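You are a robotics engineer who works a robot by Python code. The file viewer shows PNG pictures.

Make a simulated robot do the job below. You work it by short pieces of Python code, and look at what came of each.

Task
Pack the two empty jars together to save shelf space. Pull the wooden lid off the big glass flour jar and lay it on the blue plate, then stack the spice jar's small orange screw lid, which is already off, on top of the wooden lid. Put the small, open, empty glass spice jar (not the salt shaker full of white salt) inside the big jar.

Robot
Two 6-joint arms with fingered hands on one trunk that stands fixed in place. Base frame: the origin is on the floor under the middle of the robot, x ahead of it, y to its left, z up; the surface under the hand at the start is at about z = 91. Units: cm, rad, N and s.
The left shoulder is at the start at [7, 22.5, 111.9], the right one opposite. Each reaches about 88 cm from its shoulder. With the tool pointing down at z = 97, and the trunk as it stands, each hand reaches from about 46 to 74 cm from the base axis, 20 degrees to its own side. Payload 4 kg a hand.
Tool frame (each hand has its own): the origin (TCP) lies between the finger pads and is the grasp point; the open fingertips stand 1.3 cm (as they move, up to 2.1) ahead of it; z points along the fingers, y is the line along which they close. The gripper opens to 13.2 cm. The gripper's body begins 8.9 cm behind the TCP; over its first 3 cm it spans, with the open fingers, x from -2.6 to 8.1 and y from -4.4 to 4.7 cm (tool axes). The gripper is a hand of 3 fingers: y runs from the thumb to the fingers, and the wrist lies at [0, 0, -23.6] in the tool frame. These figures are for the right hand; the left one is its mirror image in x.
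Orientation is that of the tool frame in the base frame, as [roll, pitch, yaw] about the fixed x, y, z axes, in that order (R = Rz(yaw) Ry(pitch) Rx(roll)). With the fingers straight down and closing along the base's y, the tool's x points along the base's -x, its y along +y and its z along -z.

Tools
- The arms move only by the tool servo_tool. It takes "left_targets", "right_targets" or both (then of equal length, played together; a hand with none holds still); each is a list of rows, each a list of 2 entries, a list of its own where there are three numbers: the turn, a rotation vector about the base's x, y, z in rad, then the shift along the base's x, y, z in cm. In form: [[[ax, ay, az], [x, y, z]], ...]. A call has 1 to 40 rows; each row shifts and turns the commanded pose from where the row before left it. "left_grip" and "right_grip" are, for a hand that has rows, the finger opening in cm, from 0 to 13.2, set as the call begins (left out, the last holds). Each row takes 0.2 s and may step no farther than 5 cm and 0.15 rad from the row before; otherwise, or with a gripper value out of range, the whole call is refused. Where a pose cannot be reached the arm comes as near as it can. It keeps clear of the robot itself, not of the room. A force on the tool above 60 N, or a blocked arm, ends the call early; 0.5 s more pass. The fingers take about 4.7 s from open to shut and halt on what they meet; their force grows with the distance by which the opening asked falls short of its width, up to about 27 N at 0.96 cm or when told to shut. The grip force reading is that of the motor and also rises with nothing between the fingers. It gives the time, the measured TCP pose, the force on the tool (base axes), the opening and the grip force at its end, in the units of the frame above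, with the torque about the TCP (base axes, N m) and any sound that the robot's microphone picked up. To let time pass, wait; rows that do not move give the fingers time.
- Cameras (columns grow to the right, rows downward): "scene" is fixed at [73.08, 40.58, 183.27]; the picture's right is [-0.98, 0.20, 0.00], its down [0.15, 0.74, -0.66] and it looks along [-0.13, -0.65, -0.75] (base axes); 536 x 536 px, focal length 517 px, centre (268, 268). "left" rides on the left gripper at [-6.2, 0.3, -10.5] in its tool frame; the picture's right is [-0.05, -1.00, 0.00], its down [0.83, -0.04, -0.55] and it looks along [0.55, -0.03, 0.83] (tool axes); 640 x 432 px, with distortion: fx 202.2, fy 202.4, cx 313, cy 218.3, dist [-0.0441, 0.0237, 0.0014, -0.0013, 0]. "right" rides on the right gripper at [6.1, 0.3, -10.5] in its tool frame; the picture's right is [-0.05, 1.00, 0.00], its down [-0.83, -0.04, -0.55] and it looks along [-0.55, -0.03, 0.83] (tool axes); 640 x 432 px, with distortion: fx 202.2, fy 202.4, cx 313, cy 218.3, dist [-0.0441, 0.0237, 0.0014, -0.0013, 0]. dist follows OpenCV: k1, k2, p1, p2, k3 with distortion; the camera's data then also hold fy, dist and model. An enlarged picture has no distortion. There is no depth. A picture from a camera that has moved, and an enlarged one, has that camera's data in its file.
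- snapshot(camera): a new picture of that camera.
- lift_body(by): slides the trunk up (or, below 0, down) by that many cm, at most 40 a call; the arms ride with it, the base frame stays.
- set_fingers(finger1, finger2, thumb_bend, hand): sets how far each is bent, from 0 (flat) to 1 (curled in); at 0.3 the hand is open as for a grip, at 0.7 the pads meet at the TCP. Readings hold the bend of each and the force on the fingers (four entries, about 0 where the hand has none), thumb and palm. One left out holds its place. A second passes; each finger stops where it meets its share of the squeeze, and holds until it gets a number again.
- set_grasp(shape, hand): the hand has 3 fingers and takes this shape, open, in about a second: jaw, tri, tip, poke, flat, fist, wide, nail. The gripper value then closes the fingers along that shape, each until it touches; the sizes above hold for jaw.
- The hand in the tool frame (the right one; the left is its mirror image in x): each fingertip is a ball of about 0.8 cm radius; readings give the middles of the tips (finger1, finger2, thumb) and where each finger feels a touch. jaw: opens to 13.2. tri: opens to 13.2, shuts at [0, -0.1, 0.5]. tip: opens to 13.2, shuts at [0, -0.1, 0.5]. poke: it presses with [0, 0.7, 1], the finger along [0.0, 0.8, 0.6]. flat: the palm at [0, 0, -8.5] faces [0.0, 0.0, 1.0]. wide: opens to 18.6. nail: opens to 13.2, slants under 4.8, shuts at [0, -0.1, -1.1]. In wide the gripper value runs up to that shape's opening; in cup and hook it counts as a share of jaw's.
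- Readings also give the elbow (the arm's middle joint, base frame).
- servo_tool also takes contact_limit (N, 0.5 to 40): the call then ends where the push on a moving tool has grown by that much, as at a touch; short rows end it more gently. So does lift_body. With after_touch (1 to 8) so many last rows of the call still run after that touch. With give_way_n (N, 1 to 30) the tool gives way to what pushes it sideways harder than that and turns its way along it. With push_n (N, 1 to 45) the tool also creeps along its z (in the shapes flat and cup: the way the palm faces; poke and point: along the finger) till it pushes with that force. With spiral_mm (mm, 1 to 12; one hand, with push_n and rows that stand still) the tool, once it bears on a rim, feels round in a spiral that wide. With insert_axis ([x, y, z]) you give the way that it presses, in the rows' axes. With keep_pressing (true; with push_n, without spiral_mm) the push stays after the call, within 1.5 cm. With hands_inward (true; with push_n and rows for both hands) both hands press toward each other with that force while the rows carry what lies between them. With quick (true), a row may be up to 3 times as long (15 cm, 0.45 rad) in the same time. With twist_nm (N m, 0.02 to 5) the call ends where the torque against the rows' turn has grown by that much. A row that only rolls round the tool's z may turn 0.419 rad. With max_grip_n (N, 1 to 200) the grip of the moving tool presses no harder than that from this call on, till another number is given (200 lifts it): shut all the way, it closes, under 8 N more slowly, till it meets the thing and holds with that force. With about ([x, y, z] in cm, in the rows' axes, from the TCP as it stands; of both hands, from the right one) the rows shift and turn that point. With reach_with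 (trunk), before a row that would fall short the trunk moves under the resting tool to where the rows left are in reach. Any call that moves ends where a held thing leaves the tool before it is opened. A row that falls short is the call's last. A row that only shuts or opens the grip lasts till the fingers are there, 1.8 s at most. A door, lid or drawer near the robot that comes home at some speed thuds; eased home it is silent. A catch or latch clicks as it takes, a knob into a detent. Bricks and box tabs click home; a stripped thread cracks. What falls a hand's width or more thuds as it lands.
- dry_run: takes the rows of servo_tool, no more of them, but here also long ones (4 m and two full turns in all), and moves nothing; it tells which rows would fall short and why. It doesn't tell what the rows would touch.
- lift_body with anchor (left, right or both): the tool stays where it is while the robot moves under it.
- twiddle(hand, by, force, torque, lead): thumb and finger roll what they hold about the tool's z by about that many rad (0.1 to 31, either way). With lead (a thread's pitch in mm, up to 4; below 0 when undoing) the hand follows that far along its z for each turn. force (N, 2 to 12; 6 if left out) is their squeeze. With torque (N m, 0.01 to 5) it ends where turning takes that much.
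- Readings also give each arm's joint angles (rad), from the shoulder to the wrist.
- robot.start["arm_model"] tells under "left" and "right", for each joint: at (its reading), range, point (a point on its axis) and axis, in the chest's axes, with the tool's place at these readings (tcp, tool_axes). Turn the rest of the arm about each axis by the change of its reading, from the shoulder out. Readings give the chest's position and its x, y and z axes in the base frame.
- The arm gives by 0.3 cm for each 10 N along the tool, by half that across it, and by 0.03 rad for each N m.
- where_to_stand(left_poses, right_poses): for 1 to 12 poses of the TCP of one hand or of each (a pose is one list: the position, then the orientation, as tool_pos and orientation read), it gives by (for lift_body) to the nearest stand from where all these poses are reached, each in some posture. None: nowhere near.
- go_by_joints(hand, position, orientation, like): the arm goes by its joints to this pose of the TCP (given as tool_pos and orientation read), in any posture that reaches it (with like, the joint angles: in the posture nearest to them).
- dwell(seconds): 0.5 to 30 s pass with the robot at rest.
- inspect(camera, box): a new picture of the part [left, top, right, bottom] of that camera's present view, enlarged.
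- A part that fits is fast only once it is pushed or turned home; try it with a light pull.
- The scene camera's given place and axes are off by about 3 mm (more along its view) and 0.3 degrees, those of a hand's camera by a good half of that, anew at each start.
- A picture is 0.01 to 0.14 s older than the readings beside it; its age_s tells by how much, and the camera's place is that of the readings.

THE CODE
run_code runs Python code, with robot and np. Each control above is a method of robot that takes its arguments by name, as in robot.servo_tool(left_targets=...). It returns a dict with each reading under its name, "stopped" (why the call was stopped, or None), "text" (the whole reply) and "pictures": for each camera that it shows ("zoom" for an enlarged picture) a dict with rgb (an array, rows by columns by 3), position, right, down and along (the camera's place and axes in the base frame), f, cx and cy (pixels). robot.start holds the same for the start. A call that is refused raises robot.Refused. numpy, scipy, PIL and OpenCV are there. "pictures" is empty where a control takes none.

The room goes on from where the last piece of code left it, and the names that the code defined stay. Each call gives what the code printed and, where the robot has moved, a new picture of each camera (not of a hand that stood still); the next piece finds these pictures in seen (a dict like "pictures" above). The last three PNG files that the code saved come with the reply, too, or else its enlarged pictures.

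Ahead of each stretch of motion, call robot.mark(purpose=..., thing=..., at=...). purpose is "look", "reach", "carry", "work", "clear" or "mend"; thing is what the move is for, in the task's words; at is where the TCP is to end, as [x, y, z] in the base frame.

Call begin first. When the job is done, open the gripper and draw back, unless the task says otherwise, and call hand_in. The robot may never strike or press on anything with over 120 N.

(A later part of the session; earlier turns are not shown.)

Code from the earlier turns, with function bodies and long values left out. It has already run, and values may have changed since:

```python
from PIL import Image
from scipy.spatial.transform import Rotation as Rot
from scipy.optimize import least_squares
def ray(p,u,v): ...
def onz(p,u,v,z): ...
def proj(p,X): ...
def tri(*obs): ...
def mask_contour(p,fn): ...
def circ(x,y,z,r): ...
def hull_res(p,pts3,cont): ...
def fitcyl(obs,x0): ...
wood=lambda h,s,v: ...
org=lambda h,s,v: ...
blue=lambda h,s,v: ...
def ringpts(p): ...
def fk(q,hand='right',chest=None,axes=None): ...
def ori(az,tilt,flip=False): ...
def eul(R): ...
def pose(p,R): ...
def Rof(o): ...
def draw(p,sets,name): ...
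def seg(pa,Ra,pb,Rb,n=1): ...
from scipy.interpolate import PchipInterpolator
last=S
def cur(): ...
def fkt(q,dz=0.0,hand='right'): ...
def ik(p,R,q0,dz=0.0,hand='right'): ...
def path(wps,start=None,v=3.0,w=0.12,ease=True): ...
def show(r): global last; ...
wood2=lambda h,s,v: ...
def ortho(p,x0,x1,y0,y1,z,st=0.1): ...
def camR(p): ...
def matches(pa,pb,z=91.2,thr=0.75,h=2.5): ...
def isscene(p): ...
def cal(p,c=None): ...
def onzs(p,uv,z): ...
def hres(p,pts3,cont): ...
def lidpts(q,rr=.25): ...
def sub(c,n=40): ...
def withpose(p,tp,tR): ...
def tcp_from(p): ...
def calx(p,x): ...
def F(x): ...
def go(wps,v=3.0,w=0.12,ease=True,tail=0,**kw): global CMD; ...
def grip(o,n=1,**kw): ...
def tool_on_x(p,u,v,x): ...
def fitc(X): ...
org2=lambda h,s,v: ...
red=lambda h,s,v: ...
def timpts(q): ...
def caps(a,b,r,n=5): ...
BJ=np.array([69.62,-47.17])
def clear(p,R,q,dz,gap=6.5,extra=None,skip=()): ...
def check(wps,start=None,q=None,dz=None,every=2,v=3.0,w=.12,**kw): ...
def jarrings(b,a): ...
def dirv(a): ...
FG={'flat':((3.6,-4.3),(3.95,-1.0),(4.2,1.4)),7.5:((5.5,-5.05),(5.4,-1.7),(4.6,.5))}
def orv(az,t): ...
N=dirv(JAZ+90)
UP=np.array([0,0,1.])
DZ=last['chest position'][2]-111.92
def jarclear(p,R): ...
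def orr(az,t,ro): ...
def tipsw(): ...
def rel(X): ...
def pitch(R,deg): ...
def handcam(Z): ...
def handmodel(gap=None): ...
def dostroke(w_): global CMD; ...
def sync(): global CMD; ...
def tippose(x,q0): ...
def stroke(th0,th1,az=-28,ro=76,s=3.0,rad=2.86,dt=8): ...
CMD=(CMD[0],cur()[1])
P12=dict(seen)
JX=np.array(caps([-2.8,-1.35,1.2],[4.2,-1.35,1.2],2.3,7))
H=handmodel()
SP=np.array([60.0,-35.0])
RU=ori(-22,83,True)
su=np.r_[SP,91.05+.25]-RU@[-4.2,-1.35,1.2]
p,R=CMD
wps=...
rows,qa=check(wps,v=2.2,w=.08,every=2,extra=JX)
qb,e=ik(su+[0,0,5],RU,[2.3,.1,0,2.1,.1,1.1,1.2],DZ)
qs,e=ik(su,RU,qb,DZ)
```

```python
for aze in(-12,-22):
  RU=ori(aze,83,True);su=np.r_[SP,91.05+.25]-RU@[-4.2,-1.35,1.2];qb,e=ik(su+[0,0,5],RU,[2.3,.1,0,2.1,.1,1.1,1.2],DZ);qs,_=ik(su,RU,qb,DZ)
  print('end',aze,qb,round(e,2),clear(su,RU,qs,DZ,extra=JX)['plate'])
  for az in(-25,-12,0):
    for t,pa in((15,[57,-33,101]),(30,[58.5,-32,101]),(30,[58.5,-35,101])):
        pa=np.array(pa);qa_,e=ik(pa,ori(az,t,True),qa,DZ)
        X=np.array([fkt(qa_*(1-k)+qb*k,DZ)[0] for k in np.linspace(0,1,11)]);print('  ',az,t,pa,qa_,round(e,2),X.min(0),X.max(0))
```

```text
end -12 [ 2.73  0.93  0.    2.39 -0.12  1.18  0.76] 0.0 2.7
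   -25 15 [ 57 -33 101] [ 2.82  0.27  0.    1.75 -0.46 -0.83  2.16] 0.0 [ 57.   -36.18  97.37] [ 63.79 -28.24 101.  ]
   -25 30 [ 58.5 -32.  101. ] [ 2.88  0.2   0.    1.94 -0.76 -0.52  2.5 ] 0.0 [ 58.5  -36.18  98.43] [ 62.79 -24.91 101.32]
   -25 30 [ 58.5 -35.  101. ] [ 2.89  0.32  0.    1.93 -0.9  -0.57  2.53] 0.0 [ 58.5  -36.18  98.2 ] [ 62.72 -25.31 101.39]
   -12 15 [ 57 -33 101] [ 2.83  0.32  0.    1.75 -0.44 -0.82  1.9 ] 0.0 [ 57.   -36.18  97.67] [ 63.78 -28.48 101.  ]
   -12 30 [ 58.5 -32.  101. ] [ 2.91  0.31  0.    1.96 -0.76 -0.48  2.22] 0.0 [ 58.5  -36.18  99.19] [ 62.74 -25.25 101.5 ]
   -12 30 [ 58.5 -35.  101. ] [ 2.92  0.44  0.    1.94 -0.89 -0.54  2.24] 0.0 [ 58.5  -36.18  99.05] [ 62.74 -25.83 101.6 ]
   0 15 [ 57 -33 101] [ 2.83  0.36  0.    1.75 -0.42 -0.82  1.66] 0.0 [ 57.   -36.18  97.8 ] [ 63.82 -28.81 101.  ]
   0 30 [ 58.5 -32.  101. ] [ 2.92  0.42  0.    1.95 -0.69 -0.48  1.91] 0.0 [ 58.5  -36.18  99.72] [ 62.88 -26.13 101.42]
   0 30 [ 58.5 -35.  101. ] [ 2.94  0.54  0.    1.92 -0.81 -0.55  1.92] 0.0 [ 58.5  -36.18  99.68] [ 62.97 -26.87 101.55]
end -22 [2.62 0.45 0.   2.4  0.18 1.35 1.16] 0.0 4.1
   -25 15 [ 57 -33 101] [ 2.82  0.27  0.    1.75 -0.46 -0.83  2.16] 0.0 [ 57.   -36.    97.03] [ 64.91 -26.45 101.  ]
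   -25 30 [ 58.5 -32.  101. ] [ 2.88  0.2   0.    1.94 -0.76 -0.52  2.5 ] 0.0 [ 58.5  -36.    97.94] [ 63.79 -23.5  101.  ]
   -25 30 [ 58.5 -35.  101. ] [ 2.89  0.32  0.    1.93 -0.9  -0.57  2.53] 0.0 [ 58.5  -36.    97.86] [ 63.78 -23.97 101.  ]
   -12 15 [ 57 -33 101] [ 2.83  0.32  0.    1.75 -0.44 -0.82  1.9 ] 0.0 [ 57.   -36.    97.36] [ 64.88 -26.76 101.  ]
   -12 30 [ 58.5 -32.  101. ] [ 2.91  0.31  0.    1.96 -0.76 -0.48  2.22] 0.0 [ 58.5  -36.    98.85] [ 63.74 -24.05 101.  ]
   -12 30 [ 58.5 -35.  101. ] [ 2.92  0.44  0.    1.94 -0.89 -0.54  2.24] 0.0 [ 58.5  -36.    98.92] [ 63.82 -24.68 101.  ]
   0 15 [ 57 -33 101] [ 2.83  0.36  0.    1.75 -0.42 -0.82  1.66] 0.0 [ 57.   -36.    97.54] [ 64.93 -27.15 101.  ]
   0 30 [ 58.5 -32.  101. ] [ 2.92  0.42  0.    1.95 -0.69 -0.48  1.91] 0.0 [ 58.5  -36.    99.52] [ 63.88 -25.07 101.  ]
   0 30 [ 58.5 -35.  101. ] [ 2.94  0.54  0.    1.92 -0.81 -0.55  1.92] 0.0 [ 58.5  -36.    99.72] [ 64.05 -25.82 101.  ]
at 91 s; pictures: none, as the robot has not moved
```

```python
RU=ori(-20,84,True);su=np.r_[SP,91.05+.22]-RU@[-4.2,-1.35,1.2]
p,R=CMD
wps=[(p+[-.1,.35,5],R),(p+[-1.8,2.6,10],orr(-19,39,82)),(np.array([59,-60,105]),orr(-17,20,60)),(np.array([55.3,-48,104.5]),orr(-14,12,36)),(np.array([56.5,-35,103]),ori(-12,13,True))]
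rows,qa=check(wps,v=2.2,w=.08,every=3,extra=JX)
d=robot.dry_run(right_targets=rows);print(len(rows),d['text'])
if 'every row' in d['text']:
    robot.mark(purpose='carry',thing='spice jar',at=[float(x) for x in su])
    go(wps,v=2.2,w=.08)
    Zf=robot.inspect(camera='scene',box=[205,160,345,300])['pictures']['zoom']
    Ze=robot.inspect(camera='right',box=[190,70,410,290])['pictures']['zoom']
```

```text
[ 69.82 -70.44  94.96] [ 2.11  0.8   0.    0.64 -0.03 -0.64  2.63] 0.0 {'timer': 1.0, 'salt': 1.2, 'bottle': 3.3}
[ 69.62 -69.9  100.4 ] [ 2.21  0.78  0.    0.62 -0.14 -0.74  2.7 ] 0.0 {'timer': 1.9, 'salt': 1.0, 'bottle': 3.8}
[ 67.28 -67.11 104.53] [ 2.41  0.77  0.    0.76 -0.38 -0.84  2.69] 0.0 {'timer': 4.6, 'salt': 3.3}
[ 63.   -63.97 104.89] [ 2.57  0.79  0.    0.93 -0.56 -0.99  2.64] 0.0 {'salt': 4.6}
[ 59.11 -60.2  105.  ] [ 2.7   0.78  0.    1.07 -0.67 -1.13  2.57] 0.0 {}
[ 56.67 -54.67 104.85] [ 2.8   0.76  0.    1.27 -0.72 -1.18  2.5 ] 0.0 {'big': 4.8}
[ 55.32 -48.71 104.54] [ 2.86  0.69  0.    1.44 -0.71 -1.17  2.4 ] 0.0 {'big': 3.9}
[ 55.34 -43.42 104.13] [ 2.88  0.59  0.    1.57 -0.65 -1.09  2.26] 0.0 {'big': 2.9}
[ 55.68 -38.77 103.59] [ 2.87  0.48  0.    1.65 -0.56 -1.01  2.07] 0.0 {'big': 4.9}
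[ 56.4  -35.33 103.06] [ 2.85  0.38  0.    1.68 -0.47 -0.94  1.88] 0.0 {}
[ 56.5 -35.  103. ] [ 2.85  0.37  0.    1.69 -0.46 -0.93  1.86] 0.0 {}
29 every row is in reach
right fingertips at the last pose, as now bent (base frame): [[57.5, -36.4, 102.8], [55.2, -35.9, 102.2], [57.4, -31.1, 102.5]]
{'stopped': None, 'time': 98.2, 'right_tool_pos': [56.56, -35.02, 103.16], 'right_orientation': [-3.138, -0.23, -0.218], 'right_contact_force': [0.1, 0.0, -1.1], 'right_torque': [-0.01, 0.03, 0.03], 'right_finger_gap': 3.81, 'right_grasp_force': 6.5, 'right_bend': [0.68, 0.68, 0.53], 'right_finger forces': [3.3, 3.4, 0.0, 0.0, 6.2, 0.1], 'right_fingertips': [[1.24, 1.23, 0.49], [-1.22, 1.15, 0.49], [-0.02, -3.93, 0.51]], 'right_touch': [[1.24, 0.59, 0.56], [-1.19, 0.58, 0.56], [-0.02, -3.29, 0.78]], 'right_joint angles': [2.855, 0.375, 0.0, 1.691, -0.463, -0.932, 1.871]}
   ["right joints allow a turn about the tool's z of: [1.047, -4.712]", 'trunk travel left (down, up): [-62.2, 21.8]', 'chest position: [2.15, 0.01, 108.82]']
   cmd [ 56.5 -35.  103. ] [3.142, -0.227, -0.209]
at 98 s; pictures: scene, right, 204_zoom.png, 205_zoom.png
```

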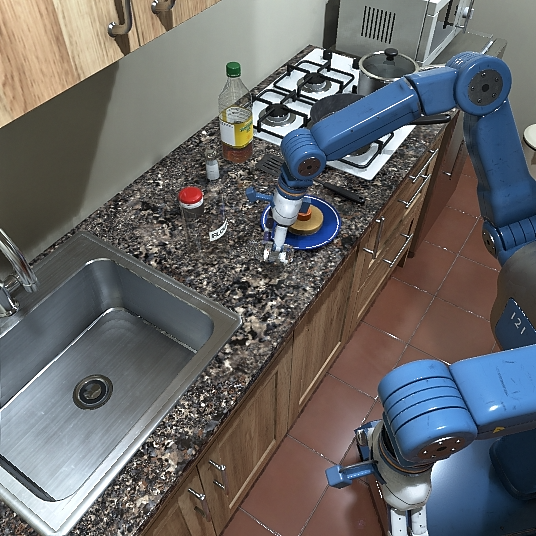

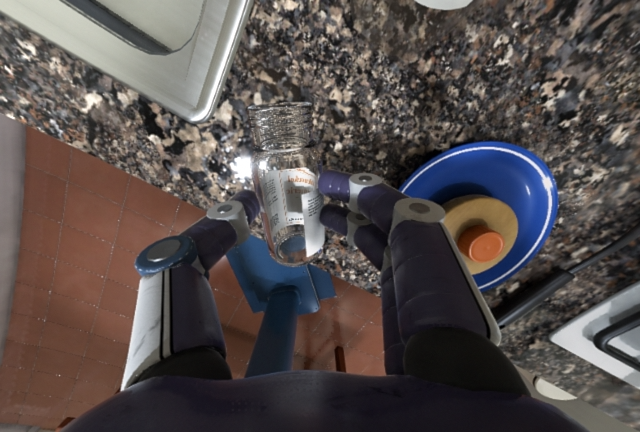

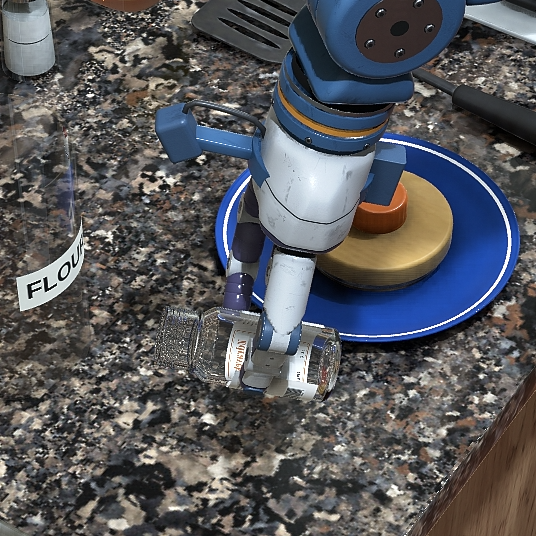

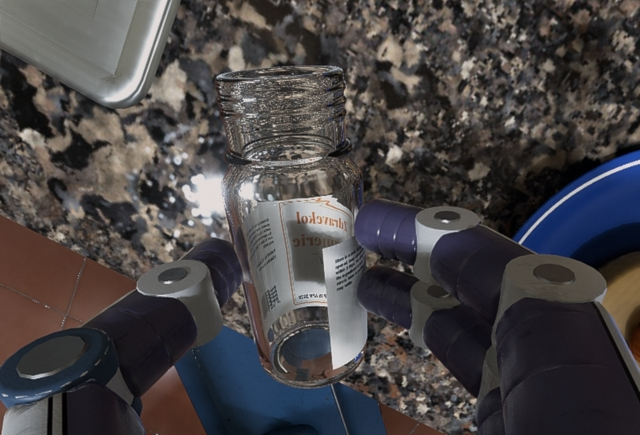

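```python
ct=cal(withpose(Ze,np.zeros(3),np.eye(3)))
def tool_on_z(c,u,v,z):
    o,d=ray(c,u,v);return o+d*(z-o[2])/d[2]
print('mouth',tool_on_z(ct,215,77,1.2),tool_on_z(ct,343,71,1.2),'base near edge',tool_on_z(ct,312,389,-.65))
draw(ct,list(zip(jarrings([-4.3,-1.35,1.2],[1,0,0]),((0,255,255),(0,255,0),(255,0,0)))),'a.png')
up=su+[0,0,5.5];qb,e=ik(up,RU,[2.6,.5,0,2.3,.1,1.3,1.1],DZ);print(qb,e)
show(robot.go_by_joints(hand='right',position=[float(x) for x in up],orientation=eul(RU),like=[float(x) for x in qb]))
CMD=cur()
Zf=robot.inspect(camera='scene',box=[215,185,385,325])['pictures']['zoom'];Image.fromarray(Zf['rgb']).save('b.png')
```

```text
mouth [ 5.27 -2.95  1.2 ] [5.23 0.38 1.2 ] base near edge [-4.46 -1.26 -0.65]
[2.64 0.54 0.   2.4  0.1  1.36 1.1 ] 3.9518075793562053e-14
Traceback (most recent call last):
  File "code53", line 8, in <module>
    show(robot.go_by_joints(hand='right',position=[float(x) for x in up],orientation=eul(RU),like=[float(x) for x in qb]))
         ~~~~~~~~~~~~~~~~~~^^^^^^^^^^^^^^^^^^^^^^^^^^^^^^^^^^^^^^^^^^^^^^^^^^^^^^^^^^^^^^^^^^^^^^^^^^^^^^^^^^^^^^^^^^^^^^
Refused: it found no way there; nothing moved
at 98 s; pictures: scene, a.png
```

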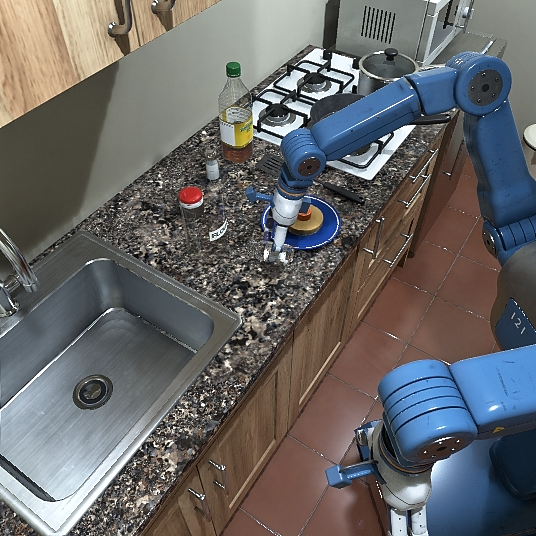

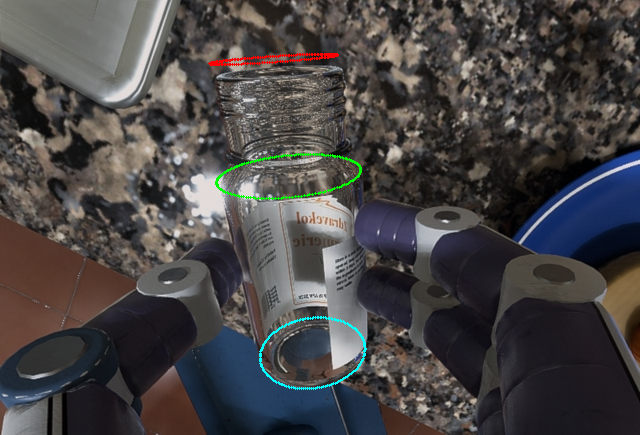

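```python
su=np.r_[SP,91.05+.22]-RU@[-4.5,-1.35,1.2];up=su+[0,0,3]
def wristpath(pa,qa,pb,qb,n,dz):
    out=[];q=np.array(qa,float)
    for k in np.linspace(0,1,n+1)[1:]:
        k=k*k*(3-2*k)*.6+.4*k
        x=pa*(1-k)+pb*k;q=q.copy();q[4:]=np.array(qa)[4:]*(1-k)+np.array(qb)[4:]*k
        def f(y):
            qq=q.copy();qq[[0,1,3]]=y;return fkt(qq,dz)[0]-x
        q[[0,1,3]]=least_squares(f,q[[0,1,3]]).x;out.append((x,Rot.from_matrix(fkt(q,dz)[1]).as_matrix(),q))
    return out
def torows(ps,start):
    rows=[];a=start
    for b in ps: rows+=seg(a[0],a[1],b[0],b[1]);a=b
    return rows
sync()
qa,_=ik(*CMD,last['right_joint angles'],DZ);qb,e=ik(up,RU,[2.6,.5,0,2.3,.1,1.3,1.1],DZ)
ps=wristpath(CMD[0],qa,up,qb,18,DZ)
for p_,R_,q_ in ps: print(p_,q_,np.degrees([np.arctan2(R_[1,2],R_[0,2]),np.arccos(-R_[2,2])]),{k:v for k,v in clear(p_,R_,q_,DZ,extra=JX).items() if v<7})
rows=torows(ps,CMD)
print(robot.dry_run(right_targets=rows+seg(up,RU,su,RU,3))['text'])
print(robot.where_to_stand(right_poses=[pose(up,RU),pose(su,RU)])['text'])
```

```text
sync [-0.02  0.05 -0.02]
[ 56.55 -34.98 102.87] [ 2.9   0.51  0.    1.73 -0.44 -0.87  1.84] [18.42 18.35] {}
[ 56.64 -35.02 102.72] [ 3.04  0.99  0.    1.78 -0.42 -0.78  1.82] [45.77 43.27] {}
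[ 56.75 -35.07 102.53] [ 3.03  1.07  0.    1.8  -0.4  -0.67  1.78] [44.02 50.05] {}
[ 56.87 -35.13 102.31] [ 3.03  1.17  0.    1.84 -0.37 -0.55  1.75] [41.79 57.91] {'big': 6.8}
[ 57.02 -35.19 102.06] [ 3.02  1.29  0.    1.88 -0.34 -0.41  1.7 ] [38.71 66.06] {'big': 6.4, 'stack': 6.5, 'plate': 6.8}
[ 57.17 -35.26 101.8 ] [ 3.02  1.41  0.    1.93 -0.3  -0.26  1.66] [34.6  73.57] {'big': 6.0, 'stack': 5.1, 'plate': 6.2}
[ 57.33 -35.33 101.51] [ 3.01  1.52  0.    1.99 -0.27 -0.1   1.61] [29.52 79.61] {'big': 5.6, 'stack': 3.3, 'plate': 5.4}
[ 57.5  -35.41 101.22] [ 3.01  1.61  0.    2.05 -0.23  0.07  1.56] [23.77 83.65] {'big': 5.4, 'stack': 2.4, 'plate': 4.4}
[ 57.67 -35.49 100.93] [ 3.    1.67  0.    2.12 -0.19  0.24  1.51] [17.77 85.58] {'big': 5.2, 'stack': 3.1, 'plate': 3.4}
[ 57.84 -35.56 100.63] [ 3.    1.7   0.    2.19 -0.15  0.41  1.45] [11.86 85.71] {'big': 5.2, 'stack': 4.3, 'plate': 3.9}
[ 58.01 -35.64 100.34] [ 2.99  1.69  0.    2.26 -0.11  0.57  1.4 ] [ 6.21 84.66] {'big': 5.2, 'stack': 4.5, 'plate': 4.1}
[ 58.17 -35.71 100.06] [ 2.99  1.67  0.    2.32 -0.08  0.73  1.35] [ 0.82 83.05] {'big': 5.2, 'stack': 5.2, 'plate': 4.4}
[ 58.33 -35.78  99.79] [ 2.98  1.63  0.    2.38 -0.04  0.88  1.31] [-4.33 81.4 ] {'big': 5.3, 'stack': 6.2, 'plate': 4.9}
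[ 58.47 -35.84  99.55] [ 3.12  2.07  0.    2.41 -0.01  1.02  1.27] [-9.73 82.95] {'big': 5.3, 'stack': 4.4, 'plate': 4.9}
[ 58.59 -35.9   99.33] [3.21 2.27 0.   2.41 0.02 1.15 1.23] [-13.06  80.68] {'big': 5.5, 'stack': 5.2, 'plate': 4.0}
[ 58.7  -35.95  99.14] [3.28 2.38 0.   2.4  0.04 1.26 1.19] [-15.1   77.72] {'big': 5.6, 'stack': 5.8, 'plate': 4.1}
[ 58.79 -35.99  98.98] [3.34 2.44 0.   2.39 0.06 1.34 1.17] [-16.38  74.94] {'big': 5.7, 'stack': 6.3, 'plate': 4.5}
[ 58.86 -36.02  98.87] [3.38 2.48 0.   2.39 0.08 1.41 1.15] [-17.17  72.74] {'big': 5.8, 'stack': 6.6, 'plate': 4.8}
right hand would fall short: row 3, 4, 5, 6, 7, 8, 9, 10, 11, 12, 13, 14, 15, 16, 17, 18, 19, 20, 21 (row 3: joint 1 at its end (1 is at the shoulder); short by 0.1 cm and 0.052 rad; the last pose is in reach with the trunk moved by 5.0 cm; with reach_with the robot looks for a place from which the rows are in reach)
right fingertips at the last pose, as now bent (base frame): [[58.7, -36.5, 94.1], [59.7, -34.6, 95.3], [59.7, -38.4, 99.0]]
by: 0.0
at 98 s; pictures: scene
```

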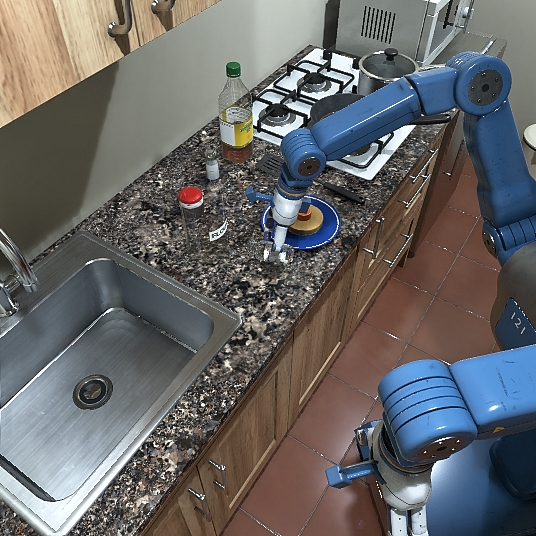

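```python
def jpath(qs_,n,dz):
    qs_=np.array(qs_,float);t=np.r_[0,np.cumsum(np.abs(np.diff(qs_,axis=0)).max(1))];f=PchipInterpolator(t/t[-1],qs_);out=[]
    for k in np.linspace(0,1,n+1)[1:]:
        k=k*k*(3-2*k)*.6+.4*k;q=f(k);p,R,_,_=fkt(q,dz);out.append((p,Rot.from_matrix(R).as_matrix(),q))
    return out
for name,qs_ in (('lin',[qa,qb]),('via',[qa,[2.88,.5,0,2.02,-.2,0,1.6],qb]),('via2',[qa,[2.9,.62,0,2.02,-.35,0,1.6],qb])):
  for n in(18,24):
    ps=jpath(qs_,n,DZ);X=np.array([a[0] for a in ps]);rows=torows(ps,CMD)
    print(name,n,X.min(0),X.max(0),robot.dry_run(right_targets=rows+seg(up,RU,su,RU,3))['text'])
```

```text
lin 18 [ 57.27 -36.02  96.75] [ 65.46 -28.02 102.25] right hand would fall short: row 8, 9, 10, 11, 12, 13 (row 8: the arm can't take that pose from this posture; short by 0.6 cm and 0.07 rad; another posture of the arm reaches the last pose; with reach_with the robot looks for a place from which the rows are in reach)
right fingertips at the last pose, as now bent (base frame): [[59.0, -37.4, 97.0], [58.8, -37.3, 94.6], [60.7, -32.4, 95.8]]
lin 24 [ 57.05 -36.02  96.75] [ 65.45 -27.98 102.45] right hand would fall short: row 11, 12, 13, 14, 15, 16, 17, 18, 19, 20, 21, 22, 23, 24 (row 11: the arm can't take that pose from this posture; short by 0.5 cm and 0.052 rad; another posture of the arm reaches the last pose; with reach_with the robot looks for a place from which the rows are in reach)
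right fingertips at the last pose, as now bent (base frame): [[59.0, -37.4, 97.0], [58.8, -37.3, 94.6], [60.7, -32.4, 95.8]]
via 18 [ 57.13 -36.02  98.87] [ 64.93 -27.61 103.81] right hand would fall short: row 8, 9, 10, 11, 12, 13, 14, 15, 16, 17, 18, 19, 20, 21 (row 8: the arm can't take that pose from this posture; short by 0.9 cm and 0.087 rad; another posture of the arm reaches the last pose; with reach_with the robot looks for a place from which the rows are in reach)
right fingertips at the last pose, as now bent (base frame): [[59.0, -37.4, 97.0], [58.8, -37.3, 94.6], [60.7, -32.4, 95.8]]
via 24 [ 56.95 -36.02  98.87] [ 64.92 -27.61 103.84] right hand would fall short: row 11, 12, 13, 14, 15, 16, 17, 18, 19, 20, 21, 22, 23, 24 (row 11: the arm can't take that pose from this posture; short by 0.8 cm and 0.07 rad; another posture of the arm reaches the last pose; with reach_with the robot looks for a place from which the rows are in reach)
right fingertips at the last pose, as now bent (base frame): [[59.0, -37.4, 97.0], [58.8, -37.3, 94.6], [60.7, -32.5, 95.9]]
via2 18 [ 57.13 -36.02  98.87] [ 64.85 -28.21 104.84] right hand would fall short: row 8, 9, 10, 11, 12, 13, 14, 15, 16, 17, 18, 19, 20, 21 (row 8: the arm can't take that pose from this posture; short by 1.2 cm and 0.105 rad; another posture of the arm reaches the last pose; with reach_with the robot looks for a place from which the rows are in reach)
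right fingertips at the last pose, as now bent (base frame): [[59.0, -37.4, 97.0], [58.8, -37.3, 94.6], [60.7, -32.5, 95.8]]
via2 24 [ 56.95 -36.02  98.87] [ 64.86 -28.21 104.83] right hand would fall short: row 10, 11, 12, 13, 14, 15, 16, 17, 18, 19, 20, 21, 22, 23, 24 (row 10: the arm can't take that pose from this posture; short by 0.4 cm and 0.035 rad; another posture of the arm reaches the last pose; with reach_with the robot looks for a place from which the rows are in reach)
right fingertips at the last pose, as now bent (base frame): [[59.0, -37.4, 97.0], [58.8, -37.3, 94.6], [60.7, -32.4, 95.8]]
at 98 s; pictures: scene
```

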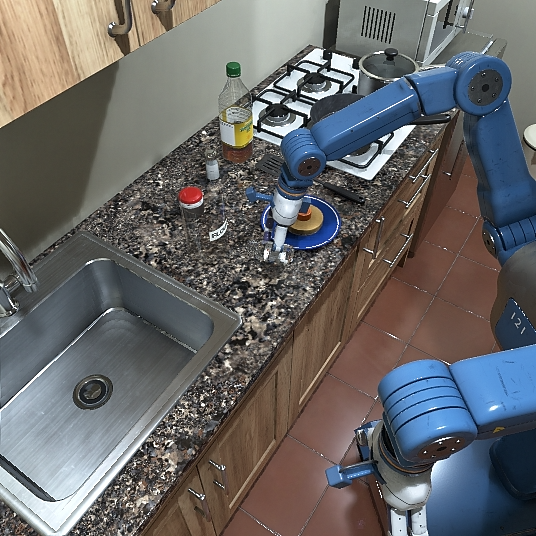

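```python
done=False
for h,t in((8,84),(8,72),(11,84),(11,72),(8,62),(14,80)):
    R_=ori(-20 if t>75 else -12,t,True);x=su+[0,0,h];qb,e=ik(x,R_,[2.6,.5,0,2.3,.1,1.3,1.1],DZ)
    ps=jpath([qa,qb],16,DZ);mc=min(min(clear(*a,DZ,extra=JX).values()) for a in ps);print(h,t,qb,round(e,2),'clear',mc,'zmin',min(a[0][2] for a in ps))
    if e>.05 or mc<3: continue
    try:
        show(robot.go_by_joints(hand='right',position=[float(v) for v in x],orientation=eul(R_),like=[float(v) for v in qb]));done=True;break
    except robot.Refused as ex: print('refused',ex)
if done:
    CMD=cur()
    Zf=robot.inspect(camera='scene',box=[215,165,385,325])['pictures']['zoom']
```

```text
8 84 [2.75 0.55 0.   2.41 0.15 1.28 1.03] 0.0 clear 7.5 zmin 99.9369611006451
refused it found no way there; nothing moved
8 72 [2.97 0.85 0.   2.38 0.29 0.91 0.58] 0.37 clear 7.2 zmin 101.6113111671997
11 84 [2.86 0.56 0.   2.42 0.21 1.2  0.97] 0.0 clear 7.7 zmin 101.27207246313645
refused it found no way there; nothing moved
11 72 [2.97 0.67 0.   2.36 0.32 0.9  0.73] 1.76 clear 7.4 zmin 101.9854728238792
8 62 [2.97 0.63 0.   2.3  0.55 0.71 0.58] 1.48 clear 6.6 zmin 102.18863671576527
14 80 [2.97 0.48 0.   2.39 0.36 1.04 0.94] 0.64 clear 7.9 zmin 102.3118933163413
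at 98 s; pictures: scene
```

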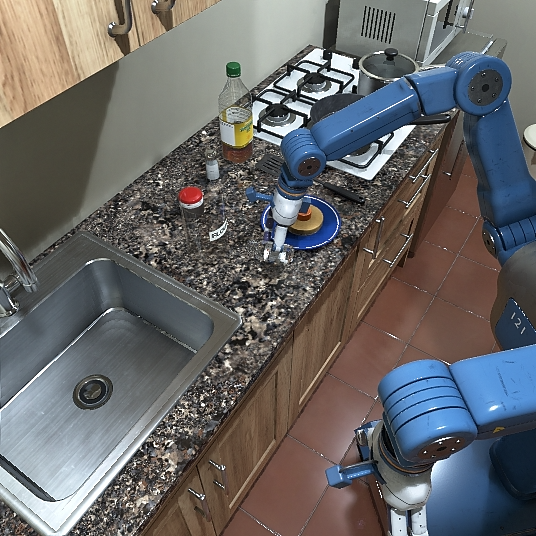

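```python
done=False
for x,az,t in(([63,-33,102],-20,84),([65,-32,104],-20,80),([65,-31,104],-10,68),([64,-30,103],0,58)):
    R_=ori(az,t,True);x=np.array(x,float);qb,e=ik(x,R_,[2.6,.5,0,2.3,.1,1.3,1.1],DZ)
    ps=jpath([qa,qb],16,DZ);mc=min(min(clear(*a,DZ,extra=JX).values()) for a in ps);print(x,t,qb,round(e,2),'clear',mc,'zmin',min(a[0][2] for a in ps))
    if e>.05 or mc<3: continue
    try:
        show(robot.go_by_joints(hand='right',position=[float(v) for v in x],orientation=eul(R_),like=[float(v) for v in qb]));done=True;break
    except robot.Refused as ex: print('refused',ex)
if done:
    CMD=cur()
    Zf=robot.inspect(camera='scene',box=[200,165,370,325])['pictures']['zoom']
```

```text
[ 63. -33. 102.] 84 [2.59 0.18 0.   2.28 0.28 1.23 1.35] 0.0 clear 8.3 zmin 98.84267505631979
refused it found no way there; nothing moved
[ 65. -32. 104.] 80 [2.67 0.1  0.   2.21 0.37 1.01 1.33] 0.0 clear 8.3 zmin 100.53754928116506
refused it found no way there; nothing moved
[ 65. -31. 104.] 68 [2.8  0.29 0.   2.18 0.28 0.64 1.12] 0.0 clear 8.4 zmin 101.48986029978977
refused it found no way there; nothing moved
[ 64. -30. 103.] 58 [2.87 0.43 0.   2.13 0.36 0.33 0.81] 0.0 clear 8.5 zmin 101.88215880592641
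refused it found no way there; nothing moved
at 98 s; pictures: scene
```

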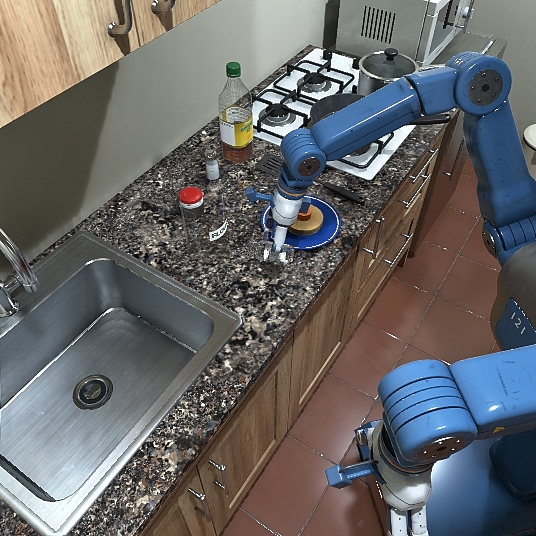

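```python
def flipw(q):
    q=q.copy()
    if q[5]>0: q[4]+=np.pi;q[5]*=-1;q[6]+=np.pi
    q[4]=(q[4]+np.pi)%(2*np.pi)-np.pi;q[6]=(q[6]+np.pi)%(2*np.pi)-np.pi;return q
for dz in(-20,-3.1,15):
    for az in(-135,-110,-90,-70,-10,0,10,20,30,45,80):
        R_=ori(az,84,True);x=np.r_[61,-33.5,91.27]-R_@[-4.5,-1.35,1.2]
        best=min((ik(x,R_,[2.2,.4,0,1.8,a,b,c],dz) for a,b,c in((0,1.2,1),(-1,1.2,0),(1,1.2,2),(1.5,1.5,0))),key=lambda r:r[1])
        print(dz,az,flipw(best[0]),round(best[1],2),{k:v for k,v in clear(x,R_,best[0],dz,extra=JX).items() if v<5})
```

```text
-20 -135 [ 2.17 -0.18  0.    0.89 -1.06 -2.01 -2.62] 7.94 {}
-20 -110 [ 2.13 -0.22  0.    0.84 -1.18 -2.01 -2.74] 0.03 {}
-20 -90 [ 2.43 -0.33  0.    1.39 -1.16 -1.57 -2.58] 0.0 {}
-20 -70 [ 2.67 -0.4   0.    1.79 -1.32 -1.15 -2.43] 0.22 {}
-20 -10 [ 2.97  0.6   0.    2.35 -3.02 -1.01 -2.22] 1.81 {'plate': 3.9}
-20 0 [ 2.97  0.82  0.    2.31  3.05 -0.91 -2.33] 3.25 {'plate': 2.1}
-20 10 [ 2.97  0.99  0.    2.22  2.82 -0.7  -2.32] 4.58 {'stack': 3.5, 'plate': 0.7}
-20 20 [ 2.97  1.12  0.    2.01  2.09 -0.35 -1.74] 5.13 {'stack': -1.4, 'plate': -2.9}
-20 30 [ 2.97  1.14  0.    1.79  0.81 -0.45 -0.5 ] 3.87 {'stack': -5.1, 'plate': -1.8}
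-20 45 [ 2.97  1.15  0.    1.66  0.52 -0.72 -0.23] 0.57 {'big': 4.3, 'stack': -3.8, 'plate': -0.6}
-20 80 [ 2.23  0.68  0.    0.83  0.98 -1.81 -0.32] 0.0 {'big': -0.3, 'stack': 0.1, 'plate': 1.3}
-3.1 -135 [ 1.84 -0.15  0.    0.73 -0.94 -2.01 -2.39] 6.17 {}
-3.1 -110 [ 1.83 -0.22  0.    0.82 -1.11 -1.94 -2.45] 0.0 {}
-3.1 -90 [ 2.09 -0.32  0.    1.37 -1.19 -1.55 -2.26] 0.0 {}
-3.1 -70 [ 2.27 -0.4   0.    1.77 -1.44 -1.24 -2.02] 0.0 {}
-3.1 -10 [ 2.47  0.7   0.    2.33  2.92 -1.33 -2.09] 0.0 {'plate': 3.9}
-3.1 0 [ 2.6   1.12  0.    2.28  2.64 -0.99 -2.36] 0.0 {'plate': 2.1}
-3.1 10 [ 2.8   1.57  0.    2.19  2.61 -0.52 -2.73] 0.48 {'stack': 3.5, 'plate': 0.7}
-3.1 20 [ 2.81  1.57  0.    2.06  2.07 -0.27 -2.21] 1.15 {'stack': -0.2, 'plate': -0.6}
-3.1 30 [ 2.84  1.57  0.    1.92  0.75 -0.26 -0.9 ] 0.54 {'stack': -2.7, 'plate': -0.6}
-3.1 45 [ 2.52  1.15  0.    1.68  0.94 -0.83 -0.86] 0.0 {'big': 4.3, 'stack': -3.1, 'plate': -0.6}
-3.1 80 [ 1.88  0.67  0.    0.81  1.07 -1.81 -0.62] 0.0 {'big': -0.3, 'stack': 2.2, 'plate': 1.2}
15 -135 [ 1.36 -0.14  0.    0.28 -0.96 -2.01 -2.34] 7.04 {}
15 -110 [ 1.24 -0.19  0.    0.2  -1.24 -1.94 -2.48] 1.38 {}
15 -90 [ 1.58 -0.25  0.    0.98 -1.3  -1.62 -2.12] 0.0 {}
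15 -70 [ 1.73 -0.29  0.    1.44 -1.59 -1.42 -1.83] 0.0 {}
15 -10 [ 1.79  0.37  0.    1.97  2.96 -1.66 -1.68] 0.0 {'plate': 3.9}
15 0 [ 1.81  0.54  0.    1.93  2.63 -1.56 -1.75] 0.0 {'plate': 2.1}
15 10 [ 1.83  0.68  0.    1.85  2.33 -1.42 -1.74] 0.0 {'stack': 3.5, 'plate': 0.7}
15 20 [ 1.84  0.77  0.    1.75  2.06 -1.31 -1.65] 0.0 {'stack': 0.1, 'plate': -0.6}
15 30 [ 1.82  0.79  0.    1.6   1.81 -1.28 -1.49] 0.0 {'stack': -2.2, 'plate': -0.6}
15 45 [ 1.73  0.75  0.    1.34  1.54 -1.37 -1.23] 0.0 {'big': 4.3, 'stack': -2.7, 'plate': -0.6}
15 80 [ 1.18  0.57  0.    0.2   1.47 -1.87 -0.63] 1.46 {'big': -0.3, 'stack': 1.9, 'plate': 1.2}
at 98 s; pictures: none, as the robot has not moved
```

```python
TOPT=np.array([0,4.95,-.9]);LN=np.cross(UP,dirv(-25))
for dz in(9,12,15,18):
    for az in(5,20):
        o=[]
        for zt,ex in((118.4,13),(109,6),(101.4,3)):
            R_=Rot.from_rotvec(-LN*np.radians(ex)).as_matrix()@orv(az,20);x=np.r_[BJ,zt]-(2.0 if zt>115 else 1.0)*dirv(-25)-R_@TOPT
            q,e=ik(x,R_,[2.2,.4,0,.9,-.3,-1.2,2.6],dz);o.append((q[3].round(2),q[6].round(2),round(e,1),clear(x,R_,q,dz)['cab']))
        print(dz,az,[tuple(float(v) for v in a) for a in o])
SP=np.array([60.5,-33.5]);RU=ori(-1,84,True);su=np.r_[SP,91.27]-RU@[-4.5,-1.35,1.2]
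wu=[(np.array([59,-32.5,103]),ori(30,30,True)@Rot.from_euler('z',30,degrees=True).as_matrix()),(np.array([60.5,-32,102.5]),ori(28,52,True)@Rot.from_euler('z',18,degrees=True).as_matrix()),(np.array([60.5,-33,101.5]),ori(14,72,True)@Rot.from_euler('z',5,degrees=True).as_matrix()),(su+[0,0,2.0],RU)]
q,e=ik(*CMD,last['right_joint angles'],15);print(q,e)
rows,q=check(wu,q=q,dz=15,v=2,w=.06,every=2,extra=JX)
```

```text
9 5 [(1.03, 2.77, 0.0, 4.6), (0.92, 2.7, 0.0, 10.0), (0.89, 2.66, 0.0, 15.9)]
9 20 [(0.99, 2.45, 0.0, 4.2), (0.88, 2.38, 0.0, 9.6), (0.85, 2.33, 0.0, 15.6)]
12 5 [(1.1, 2.79, 0.0, 4.6), (0.96, 2.7, 0.0, 10.0), (0.91, 2.64, 0.0, 15.8)]
12 20 [(1.07, 2.45, 0.0, 4.2), (0.92, 2.37, 0.0, 9.6), (0.86, 2.31, 0.0, 15.5)]
15 5 [(1.16, 2.8, 0.0, 4.6), (0.99, 2.68, 0.0, 10.0), (0.91, 2.61, 0.0, 15.7)]
15 20 [(1.13, 2.45, 0.0, 4.2), (0.95, 2.35, 0.0, 9.6), (0.86, 2.28, 0.0, 15.4)]
18 5 [(1.2, 2.81, 0.0, 4.6), (1.01, 2.67, 0.0, 10.0), (0.89, 2.58, 0.0, 15.0)]
18 20 [(1.17, 2.44, 0.0, 4.2), (0.97, 2.32, 0.0, 9.6), (0.85, 2.24, 0.0, 15.0)]
[ 2.53  0.44  0.    1.85 -0.75 -0.5   2.11] 1.5026189145537183e-12
[ 56.58 -34.84 102.99] [ 2.53  0.45  0.    1.85 -0.74 -0.49  2.09] 0.0 {}
[ 57.14 -34.21 102.99] [ 2.54  0.5   0.    1.85 -0.67 -0.44  1.96] 0.0 {}
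[ 57.85 -33.44 103.  ] [ 2.55  0.56  0.    1.85 -0.58 -0.38  1.78] 0.0 {}
[ 58.53 -32.8  103.  ] [ 2.55  0.63  0.    1.87 -0.46 -0.31  1.57] 0.0 {}
[ 59.17 -32.43 102.99] [ 2.55  0.7   0.    1.89 -0.36 -0.23  1.36] 0.0 {}
[ 59.72 -32.23 102.91] [ 2.55  0.77  0.    1.91 -0.14 -0.14  1.02] 0.0 {}
[ 60.18 -32.09 102.76] [ 2.53  0.84  0.    1.93  0.63 -0.09  0.13] 0.0 {}
[ 60.47 -32.01 102.58] [ 2.51  0.91  0.    1.96  1.66 -0.13 -1.01] 0.0 {}
[ 60.5  -32.05 102.38] [ 2.49  0.98  0.    2.    2.07 -0.25 -1.52] 0.0 {}
[ 60.5  -32.26 102.18] [ 2.44  1.01  0.    2.03  2.22 -0.42 -1.75] 0.0 {}
[ 60.5  -32.58 101.91] [ 2.37  1.    0.    2.06  2.27 -0.61 -1.85] 0.0 {}
[ 60.5  -32.98 101.52] [ 2.27  0.94  0.    2.07  2.3  -0.84 -1.88] 0.0 {}
[ 60.37 -33.52 100.63] [ 2.14  0.84  0.    2.06  2.36 -1.1  -1.88] 0.0 {}
[ 60.07 -34.19  99.26] [ 2.    0.71  0.    2.04  2.48 -1.36 -1.85] 0.0 {}
[ 59.8  -34.74  98.08] [ 1.9   0.6   0.    2.01  2.6  -1.52 -1.81] 0.0 {'plate': 4.1}
[ 59.75 -34.84  97.87] [ 1.88  0.58  0.    2.    2.62 -1.55 -1.8 ] 0.0 {'plate': 3.8}
at 98 s; pictures: none, as the robot has not moved
```

```python
def oro(az,t,ro): return orr(az,t,ro)
for dz in(9,12):
    wu=[(np.array([59,-31,104]),oro(42,34,40)),(np.array([60,-29.5,104]),oro(42,54,30)),(np.array([60.5,-30.5,103]),oro(27,72,12)),(np.array([60.3,-33,101]),oro(10,81,2)),(su+[0,0,2.0],RU)]
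    q,e=ik(*CMD,last['right_joint angles'],dz);print(dz,q,e)
    rows,q=check(wu,q=q,dz=dz,v=2,w=.06,every=2,extra=JX);print(len(rows))
```

```text
9 [ 2.66  0.43  0.    1.83 -0.65 -0.64  2.02] 3.7734098989974324e-14
[ 56.57 -34.82 103.03] [ 2.67  0.44  0.    1.83 -0.64 -0.63  2.  ] 0.0 {}
[ 57.04 -34.07 103.27] [ 2.68  0.49  0.    1.82 -0.56 -0.61  1.88] 0.0 {}
[ 57.64 -33.13 103.56] [ 2.69  0.54  0.    1.82 -0.45 -0.58  1.71] 0.0 {}
[ 58.19 -32.25 103.81] [ 2.69  0.6   0.    1.82 -0.35 -0.54  1.54] 0.0 {}
[ 58.71 -31.45 103.97] [ 2.7   0.67  0.    1.83 -0.24 -0.5   1.36] 0.0 {}
[ 59.15 -30.75 104.  ] [ 2.7   0.73  0.    1.84 -0.12 -0.45  1.15] 0.0 {}
[ 59.49 -30.17 104.  ] [ 2.69  0.8   0.    1.86  0.01 -0.41  0.92] 0.0 {}
[ 59.76 -29.72 104.  ] [ 2.69  0.88  0.    1.88  0.17 -0.36  0.66] 0.0 {}
[ 60.  -29.5 104. ] [ 2.69  0.96  0.    1.92  0.36 -0.3   0.36] 0.0 {}
[ 60.2  -29.6  103.89] [ 2.7   1.05  0.    1.97  0.64 -0.22 -0.03] 0.0 {}
[ 60.35 -29.84 103.65] [ 2.69  1.13  0.    2.02  1.21 -0.18 -0.73] 0.0 {}
[ 60.47 -30.18 103.31] [ 2.67  1.2   0.    2.05  1.77 -0.24 -1.41] 0.0 {}
[ 60.5  -30.65 102.88] [ 2.61  1.22  0.    2.09  2.02 -0.38 -1.75] 0.0 {}
[ 60.46 -31.39 102.35] [ 2.54  1.19  0.    2.12  2.17 -0.56 -1.95] 0.0 {}
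[ 60.38 -32.29 101.67] [ 2.44  1.11  0.    2.15  2.27 -0.79 -2.03] 0.0 {}
[ 60.25 -33.31 100.62] [ 2.32  0.98  0.    2.16  2.37 -1.05 -2.04] 0.0 {}
[ 59.93 -34.35  98.81] [ 2.18  0.82  0.    2.15  2.5  -1.3  -1.99] 0.0 {'plate': 4.5}
[ 59.75 -34.84  97.87] [ 2.12  0.75  0.    2.14  2.57 -1.4  -1.96] 0.0 {'plate': 3.8}
35
12 [ 2.6   0.44  0.    1.84 -0.7  -0.57  2.07] 3.170851528807022e-14
[ 56.57 -34.82 103.03] [ 2.6   0.45  0.    1.84 -0.68 -0.56  2.04] 0.0 {}
[ 57.04 -34.07 103.27] [ 2.61  0.49  0.    1.83 -0.6  -0.54  1.9 ] 0.0 {}
[ 57.64 -33.13 103.56] [ 2.62  0.55  0.    1.83 -0.48 -0.5   1.72] 0.0 {}
[ 58.19 -32.25 103.81] [ 2.63  0.61  0.    1.83 -0.35 -0.47  1.52] 0.0 {}
[ 58.71 -31.45 103.97] [ 2.63  0.67  0.    1.84 -0.21 -0.43  1.3 ] 0.0 {}
[ 59.15 -30.75 104.  ] [ 2.62  0.74  0.    1.85 -0.05 -0.39  1.05] 0.0 {}
[ 59.49 -30.17 104.  ] [ 2.62  0.8   0.    1.86  0.14 -0.36  0.77] 0.0 {}
[ 59.76 -29.72 104.  ] [ 2.6   0.87  0.    1.88  0.37 -0.33  0.44] 0.0 {}
[ 60.  -29.5 104. ] [ 2.6   0.94  0.    1.91  0.64 -0.3   0.05] 0.0 {}
[ 60.2  -29.6  103.89] [ 2.59  1.01  0.    1.95  1.03 -0.27 -0.44] 0.0 {}
[ 60.35 -29.84 103.65] [ 2.57  1.07  0.    1.99  1.48 -0.29 -0.99] 0.0 {}
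[ 60.47 -30.18 103.31] [ 2.52  1.1   0.    2.03  1.79 -0.4  -1.4 ] 0.0 {}
[ 60.5  -30.65 102.88] [ 2.45  1.1   0.    2.05  1.95 -0.56 -1.64] 0.0 {}
[ 60.46 -31.39 102.35] [ 2.38  1.06  0.    2.08  2.1  -0.74 -1.81] 0.0 {}
[ 60.38 -32.29 101.67] [ 2.29  0.98  0.    2.1   2.23 -0.95 -1.91] 0.0 {}
[ 60.25 -33.31 100.62] [ 2.18  0.86  0.    2.11  2.36 -1.18 -1.94] 0.0 {}
[ 59.93 -34.35  98.81] [ 2.05  0.72  0.    2.09  2.51 -1.4  -1.9 ] 0.0 {'plate': 4.5}
[ 59.75 -34.84  97.87] [ 2.    0.66  0.    2.08  2.59 -1.48 -1.87] 0.0 {'plate': 3.8}
35
at 98 s; pictures: none, as the robot has not moved
```

```python
robot.mark(purpose='carry',thing='spice jar',at=[float(x) for x in su])
show(robot.lift_body(by=15,anchor='right'));DZ=last['chest position'][2]-111.92;CMD=cur();sync()
wu=[(np.array([59,-31,104]),oro(43,34,41)),(np.array([60,-29.5,104]),oro(45,54,32)),(np.array([60.5,-30.5,103]),oro(28,72,12)),(np.array([60.3,-33,101]),oro(10,81,2)),(su+[0,0,2.2],RU)]
rows,ps=path(wu,start=CMD,v=2,w=.058);d=robot.dry_run(right_targets=rows+seg(su+[0,0,2.2],RU,su,RU));print(len(rows),d['text'])
if 'every row' in d['text'] and not last['stopped']:
    go(wu,v=2,w=.058,tail=1)
    Zf=robot.inspect(camera='scene',box=[205,190,385,330])['pictures']['zoom']
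    Ze=robot.inspect(camera='right',box=[190,70,410,290])['pictures']['zoom']
```

```text
{'stopped': None, 'time': 100.9, 'right_tool_pos': [56.37, -35.07, 103.05], 'right_orientation': [-3.137, -0.23, -0.218], 'right_contact_force': [-0.8, -0.2, -0.8], 'right_torque': [0.01, 0.02, 0.0], 'right_finger_gap': 3.81, 'right_grasp_force': 6.4, 'right_bend': [0.68, 0.68, 0.53], 'right_finger forces': [3.3, 3.3, 0.1, 0.0, 6.2, 0.1], 'right_fingertips': [[1.24, 1.23, 0.49], [-1.22, 1.15, 0.49], [-0.02, -3.93, 0.51]], 'right_touch': [[1.16, 0.57, 0.61], [-1.03, 0.6, 0.56], [-0.04, -3.37, 0.81]], 'right_joint angles': [2.611, 0.452, 0.0, 1.85, -0.716, -0.567, 2.08]}
   ['trunk travel left (down, up): [-77.2, 6.8]', 'chest position: [2.41, -0.11, 123.97]']
sync [ 0.04  0.12 -0.  ]
37 every row is in reach
right fingertips at the last pose, as now bent (base frame): [[60.4, -36.1, 97.0], [60.1, -36.1, 94.6], [60.3, -30.9, 95.8]]
{'stopped': None, 'time': 108.7, 'right_tool_pos': [59.72, -34.84, 98.21], 'right_orientation': [-3.113, -1.47, -0.047], 'right_contact_force': [-0.3, -0.2, -1.0], 'right_torque': [-0.03, 0.03, 0.02], 'right_finger_gap': 3.81, 'right_grasp_force': 6.3, 'right_bend': [0.68, 0.68, 0.53], 'right_finger forces': [3.4, 3.7, 0.0, 0.0, 6.5, 0.0], 'right_fingertips': [[1.24, 1.23, 0.49], [-1.22, 1.15, 0.49], [-0.02, -3.93, 0.51]], 'right_touch': [[1.27, 0.53, 0.58], [-1.11, 0.63, 0.56], [0.02, -3.28, 0.77]], 'right_joint angles': [2.014, 0.679, 0.0, 2.089, 2.58, -1.475, -1.887]}
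   ["right joints allow a turn about the tool's z of: [4.712, -1.047]", 'trunk travel left (down, up): [-77.2, 6.8]', 'chest position: [2.43, -0.1, 123.95]']
   cmd [ 59.75 -34.84  98.07] [3.142, -1.466, -0.017]
at 109 s; pictures: scene, right, left, 232_zoom.png, 233_zoom.png
```

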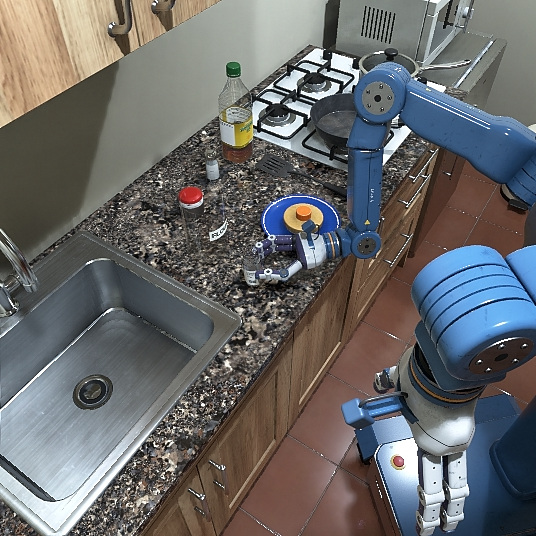

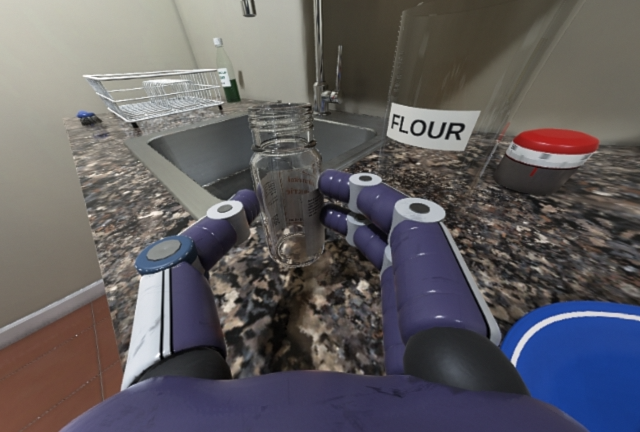

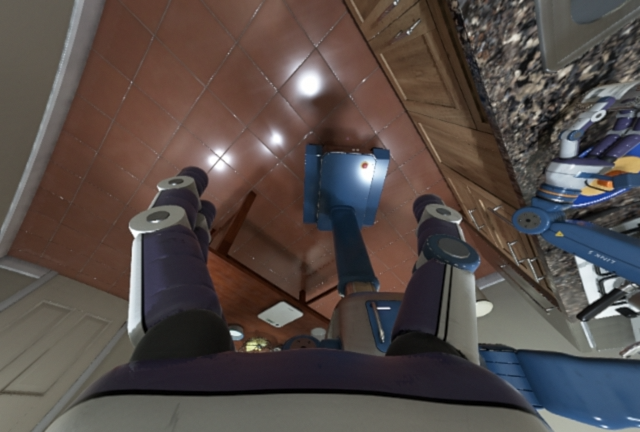

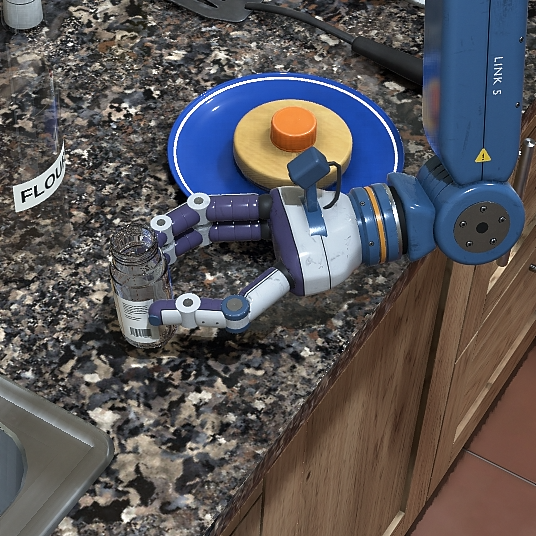

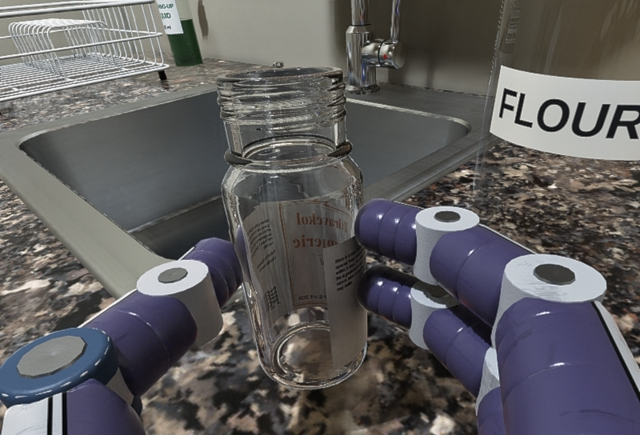

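```python
RU2=ori(-1,86.5,True);su2=np.r_[SP,91.17]-RU2@[-4.5,-1.35,1.2]
go([(su2+[0,0,.8],RU2),(su2-[0,0,.5],RU2)],v=.22,w=.02,ease=False,contact_limit=2.0)
show(robot.dwell(seconds=.5))
Zf=robot.inspect(camera='scene',box=[225,205,355,305])['pictures']['zoom']
Ze=robot.inspect(camera='right',box=[190,70,410,290])['pictures']['zoom']
```

```text
{'stopped': "stopped in row 13 (right hand): the force on the tool changed by as much as was asked; the commanded pose now lies on the row's line, as far along as the tool got", 'time': 111.7, 'right_tool_pos': [59.56, -34.84, 95.98], 'right_orientation': [-3.126, -1.512, -0.039], 'right_contact_force': [-0.4, 0.2, -0.9], 'right_torque': [-0.01, 0.0, 0.0], 'right_finger_gap': 3.81, 'right_grasp_force': 6.5, 'right_bend': [0.68, 0.68, 0.53], 'right_finger forces': [3.4, 3.6, 0.1, 0.0, 6.7, 0.0], 'right_fingertips': [[1.24, 1.23, 0.49], [-1.22, 1.15, 0.49], [-0.02, -3.93, 0.51]], 'right_touch': [[1.2, 0.59, 0.57], [-1.11, 0.59, 0.57], [-0.01, -3.32, 0.81]], 'right_joint angles': [1.885, 0.586, 0.0, 2.014, 2.616, -1.599, -1.808]}
   ["right joints allow a turn about the tool's z of: [4.712, -1.222]", 'trunk travel left (down, up): [-77.2, 6.8]', 'chest position: [2.44, -0.11, 123.94]', "stopped in row 13 (right hand): the force on the tool changed by as much as was asked; the commanded pose now lies on the row's line, as far along as the tool got"]
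   cmd [ 59.56 -34.84  95.98] [-3.126, -1.512, -0.039]
{'stopped': None, 'time': 112.2, 'right_tool_pos': [59.55, -34.84, 96.0], 'right_orientation': [-3.125, -1.513, -0.04], 'right_contact_force': [0.0, 0.1, -1.7], 'right_mean force': [0.08, 0.08, -0.95], 'right_torque': [-0.04, 0.01, 0.02], 'right_finger_gap': 3.81, 'right_grasp_force': 7.5, 'right_bend': [0.68, 0.68, 0.53], 'right_finger forces': [3.5, 3.8, 0.0, 0.1, 6.7, 0.1], 'right_fingertips': [[1.24, 1.23, 0.49], [-1.22, 1.15, 0.49], [-0.02, -3.93, 0.51]], 'right_touch': [[1.22, 0.6, 0.55], [-1.1, 0.63, 0.61], [0.02, -3.29, 0.79]], 'right_joint angles': [1.885, 0.586, 0.0, 2.014, 2.616, -1.599, -1.808]}
   ['trunk travel left (down, up): [-77.2, 6.8]', 'chest position: [2.43, -0.11, 123.95]']
at 112 s; pictures: scene, right, 237_zoom.png, 238_zoom.png
```

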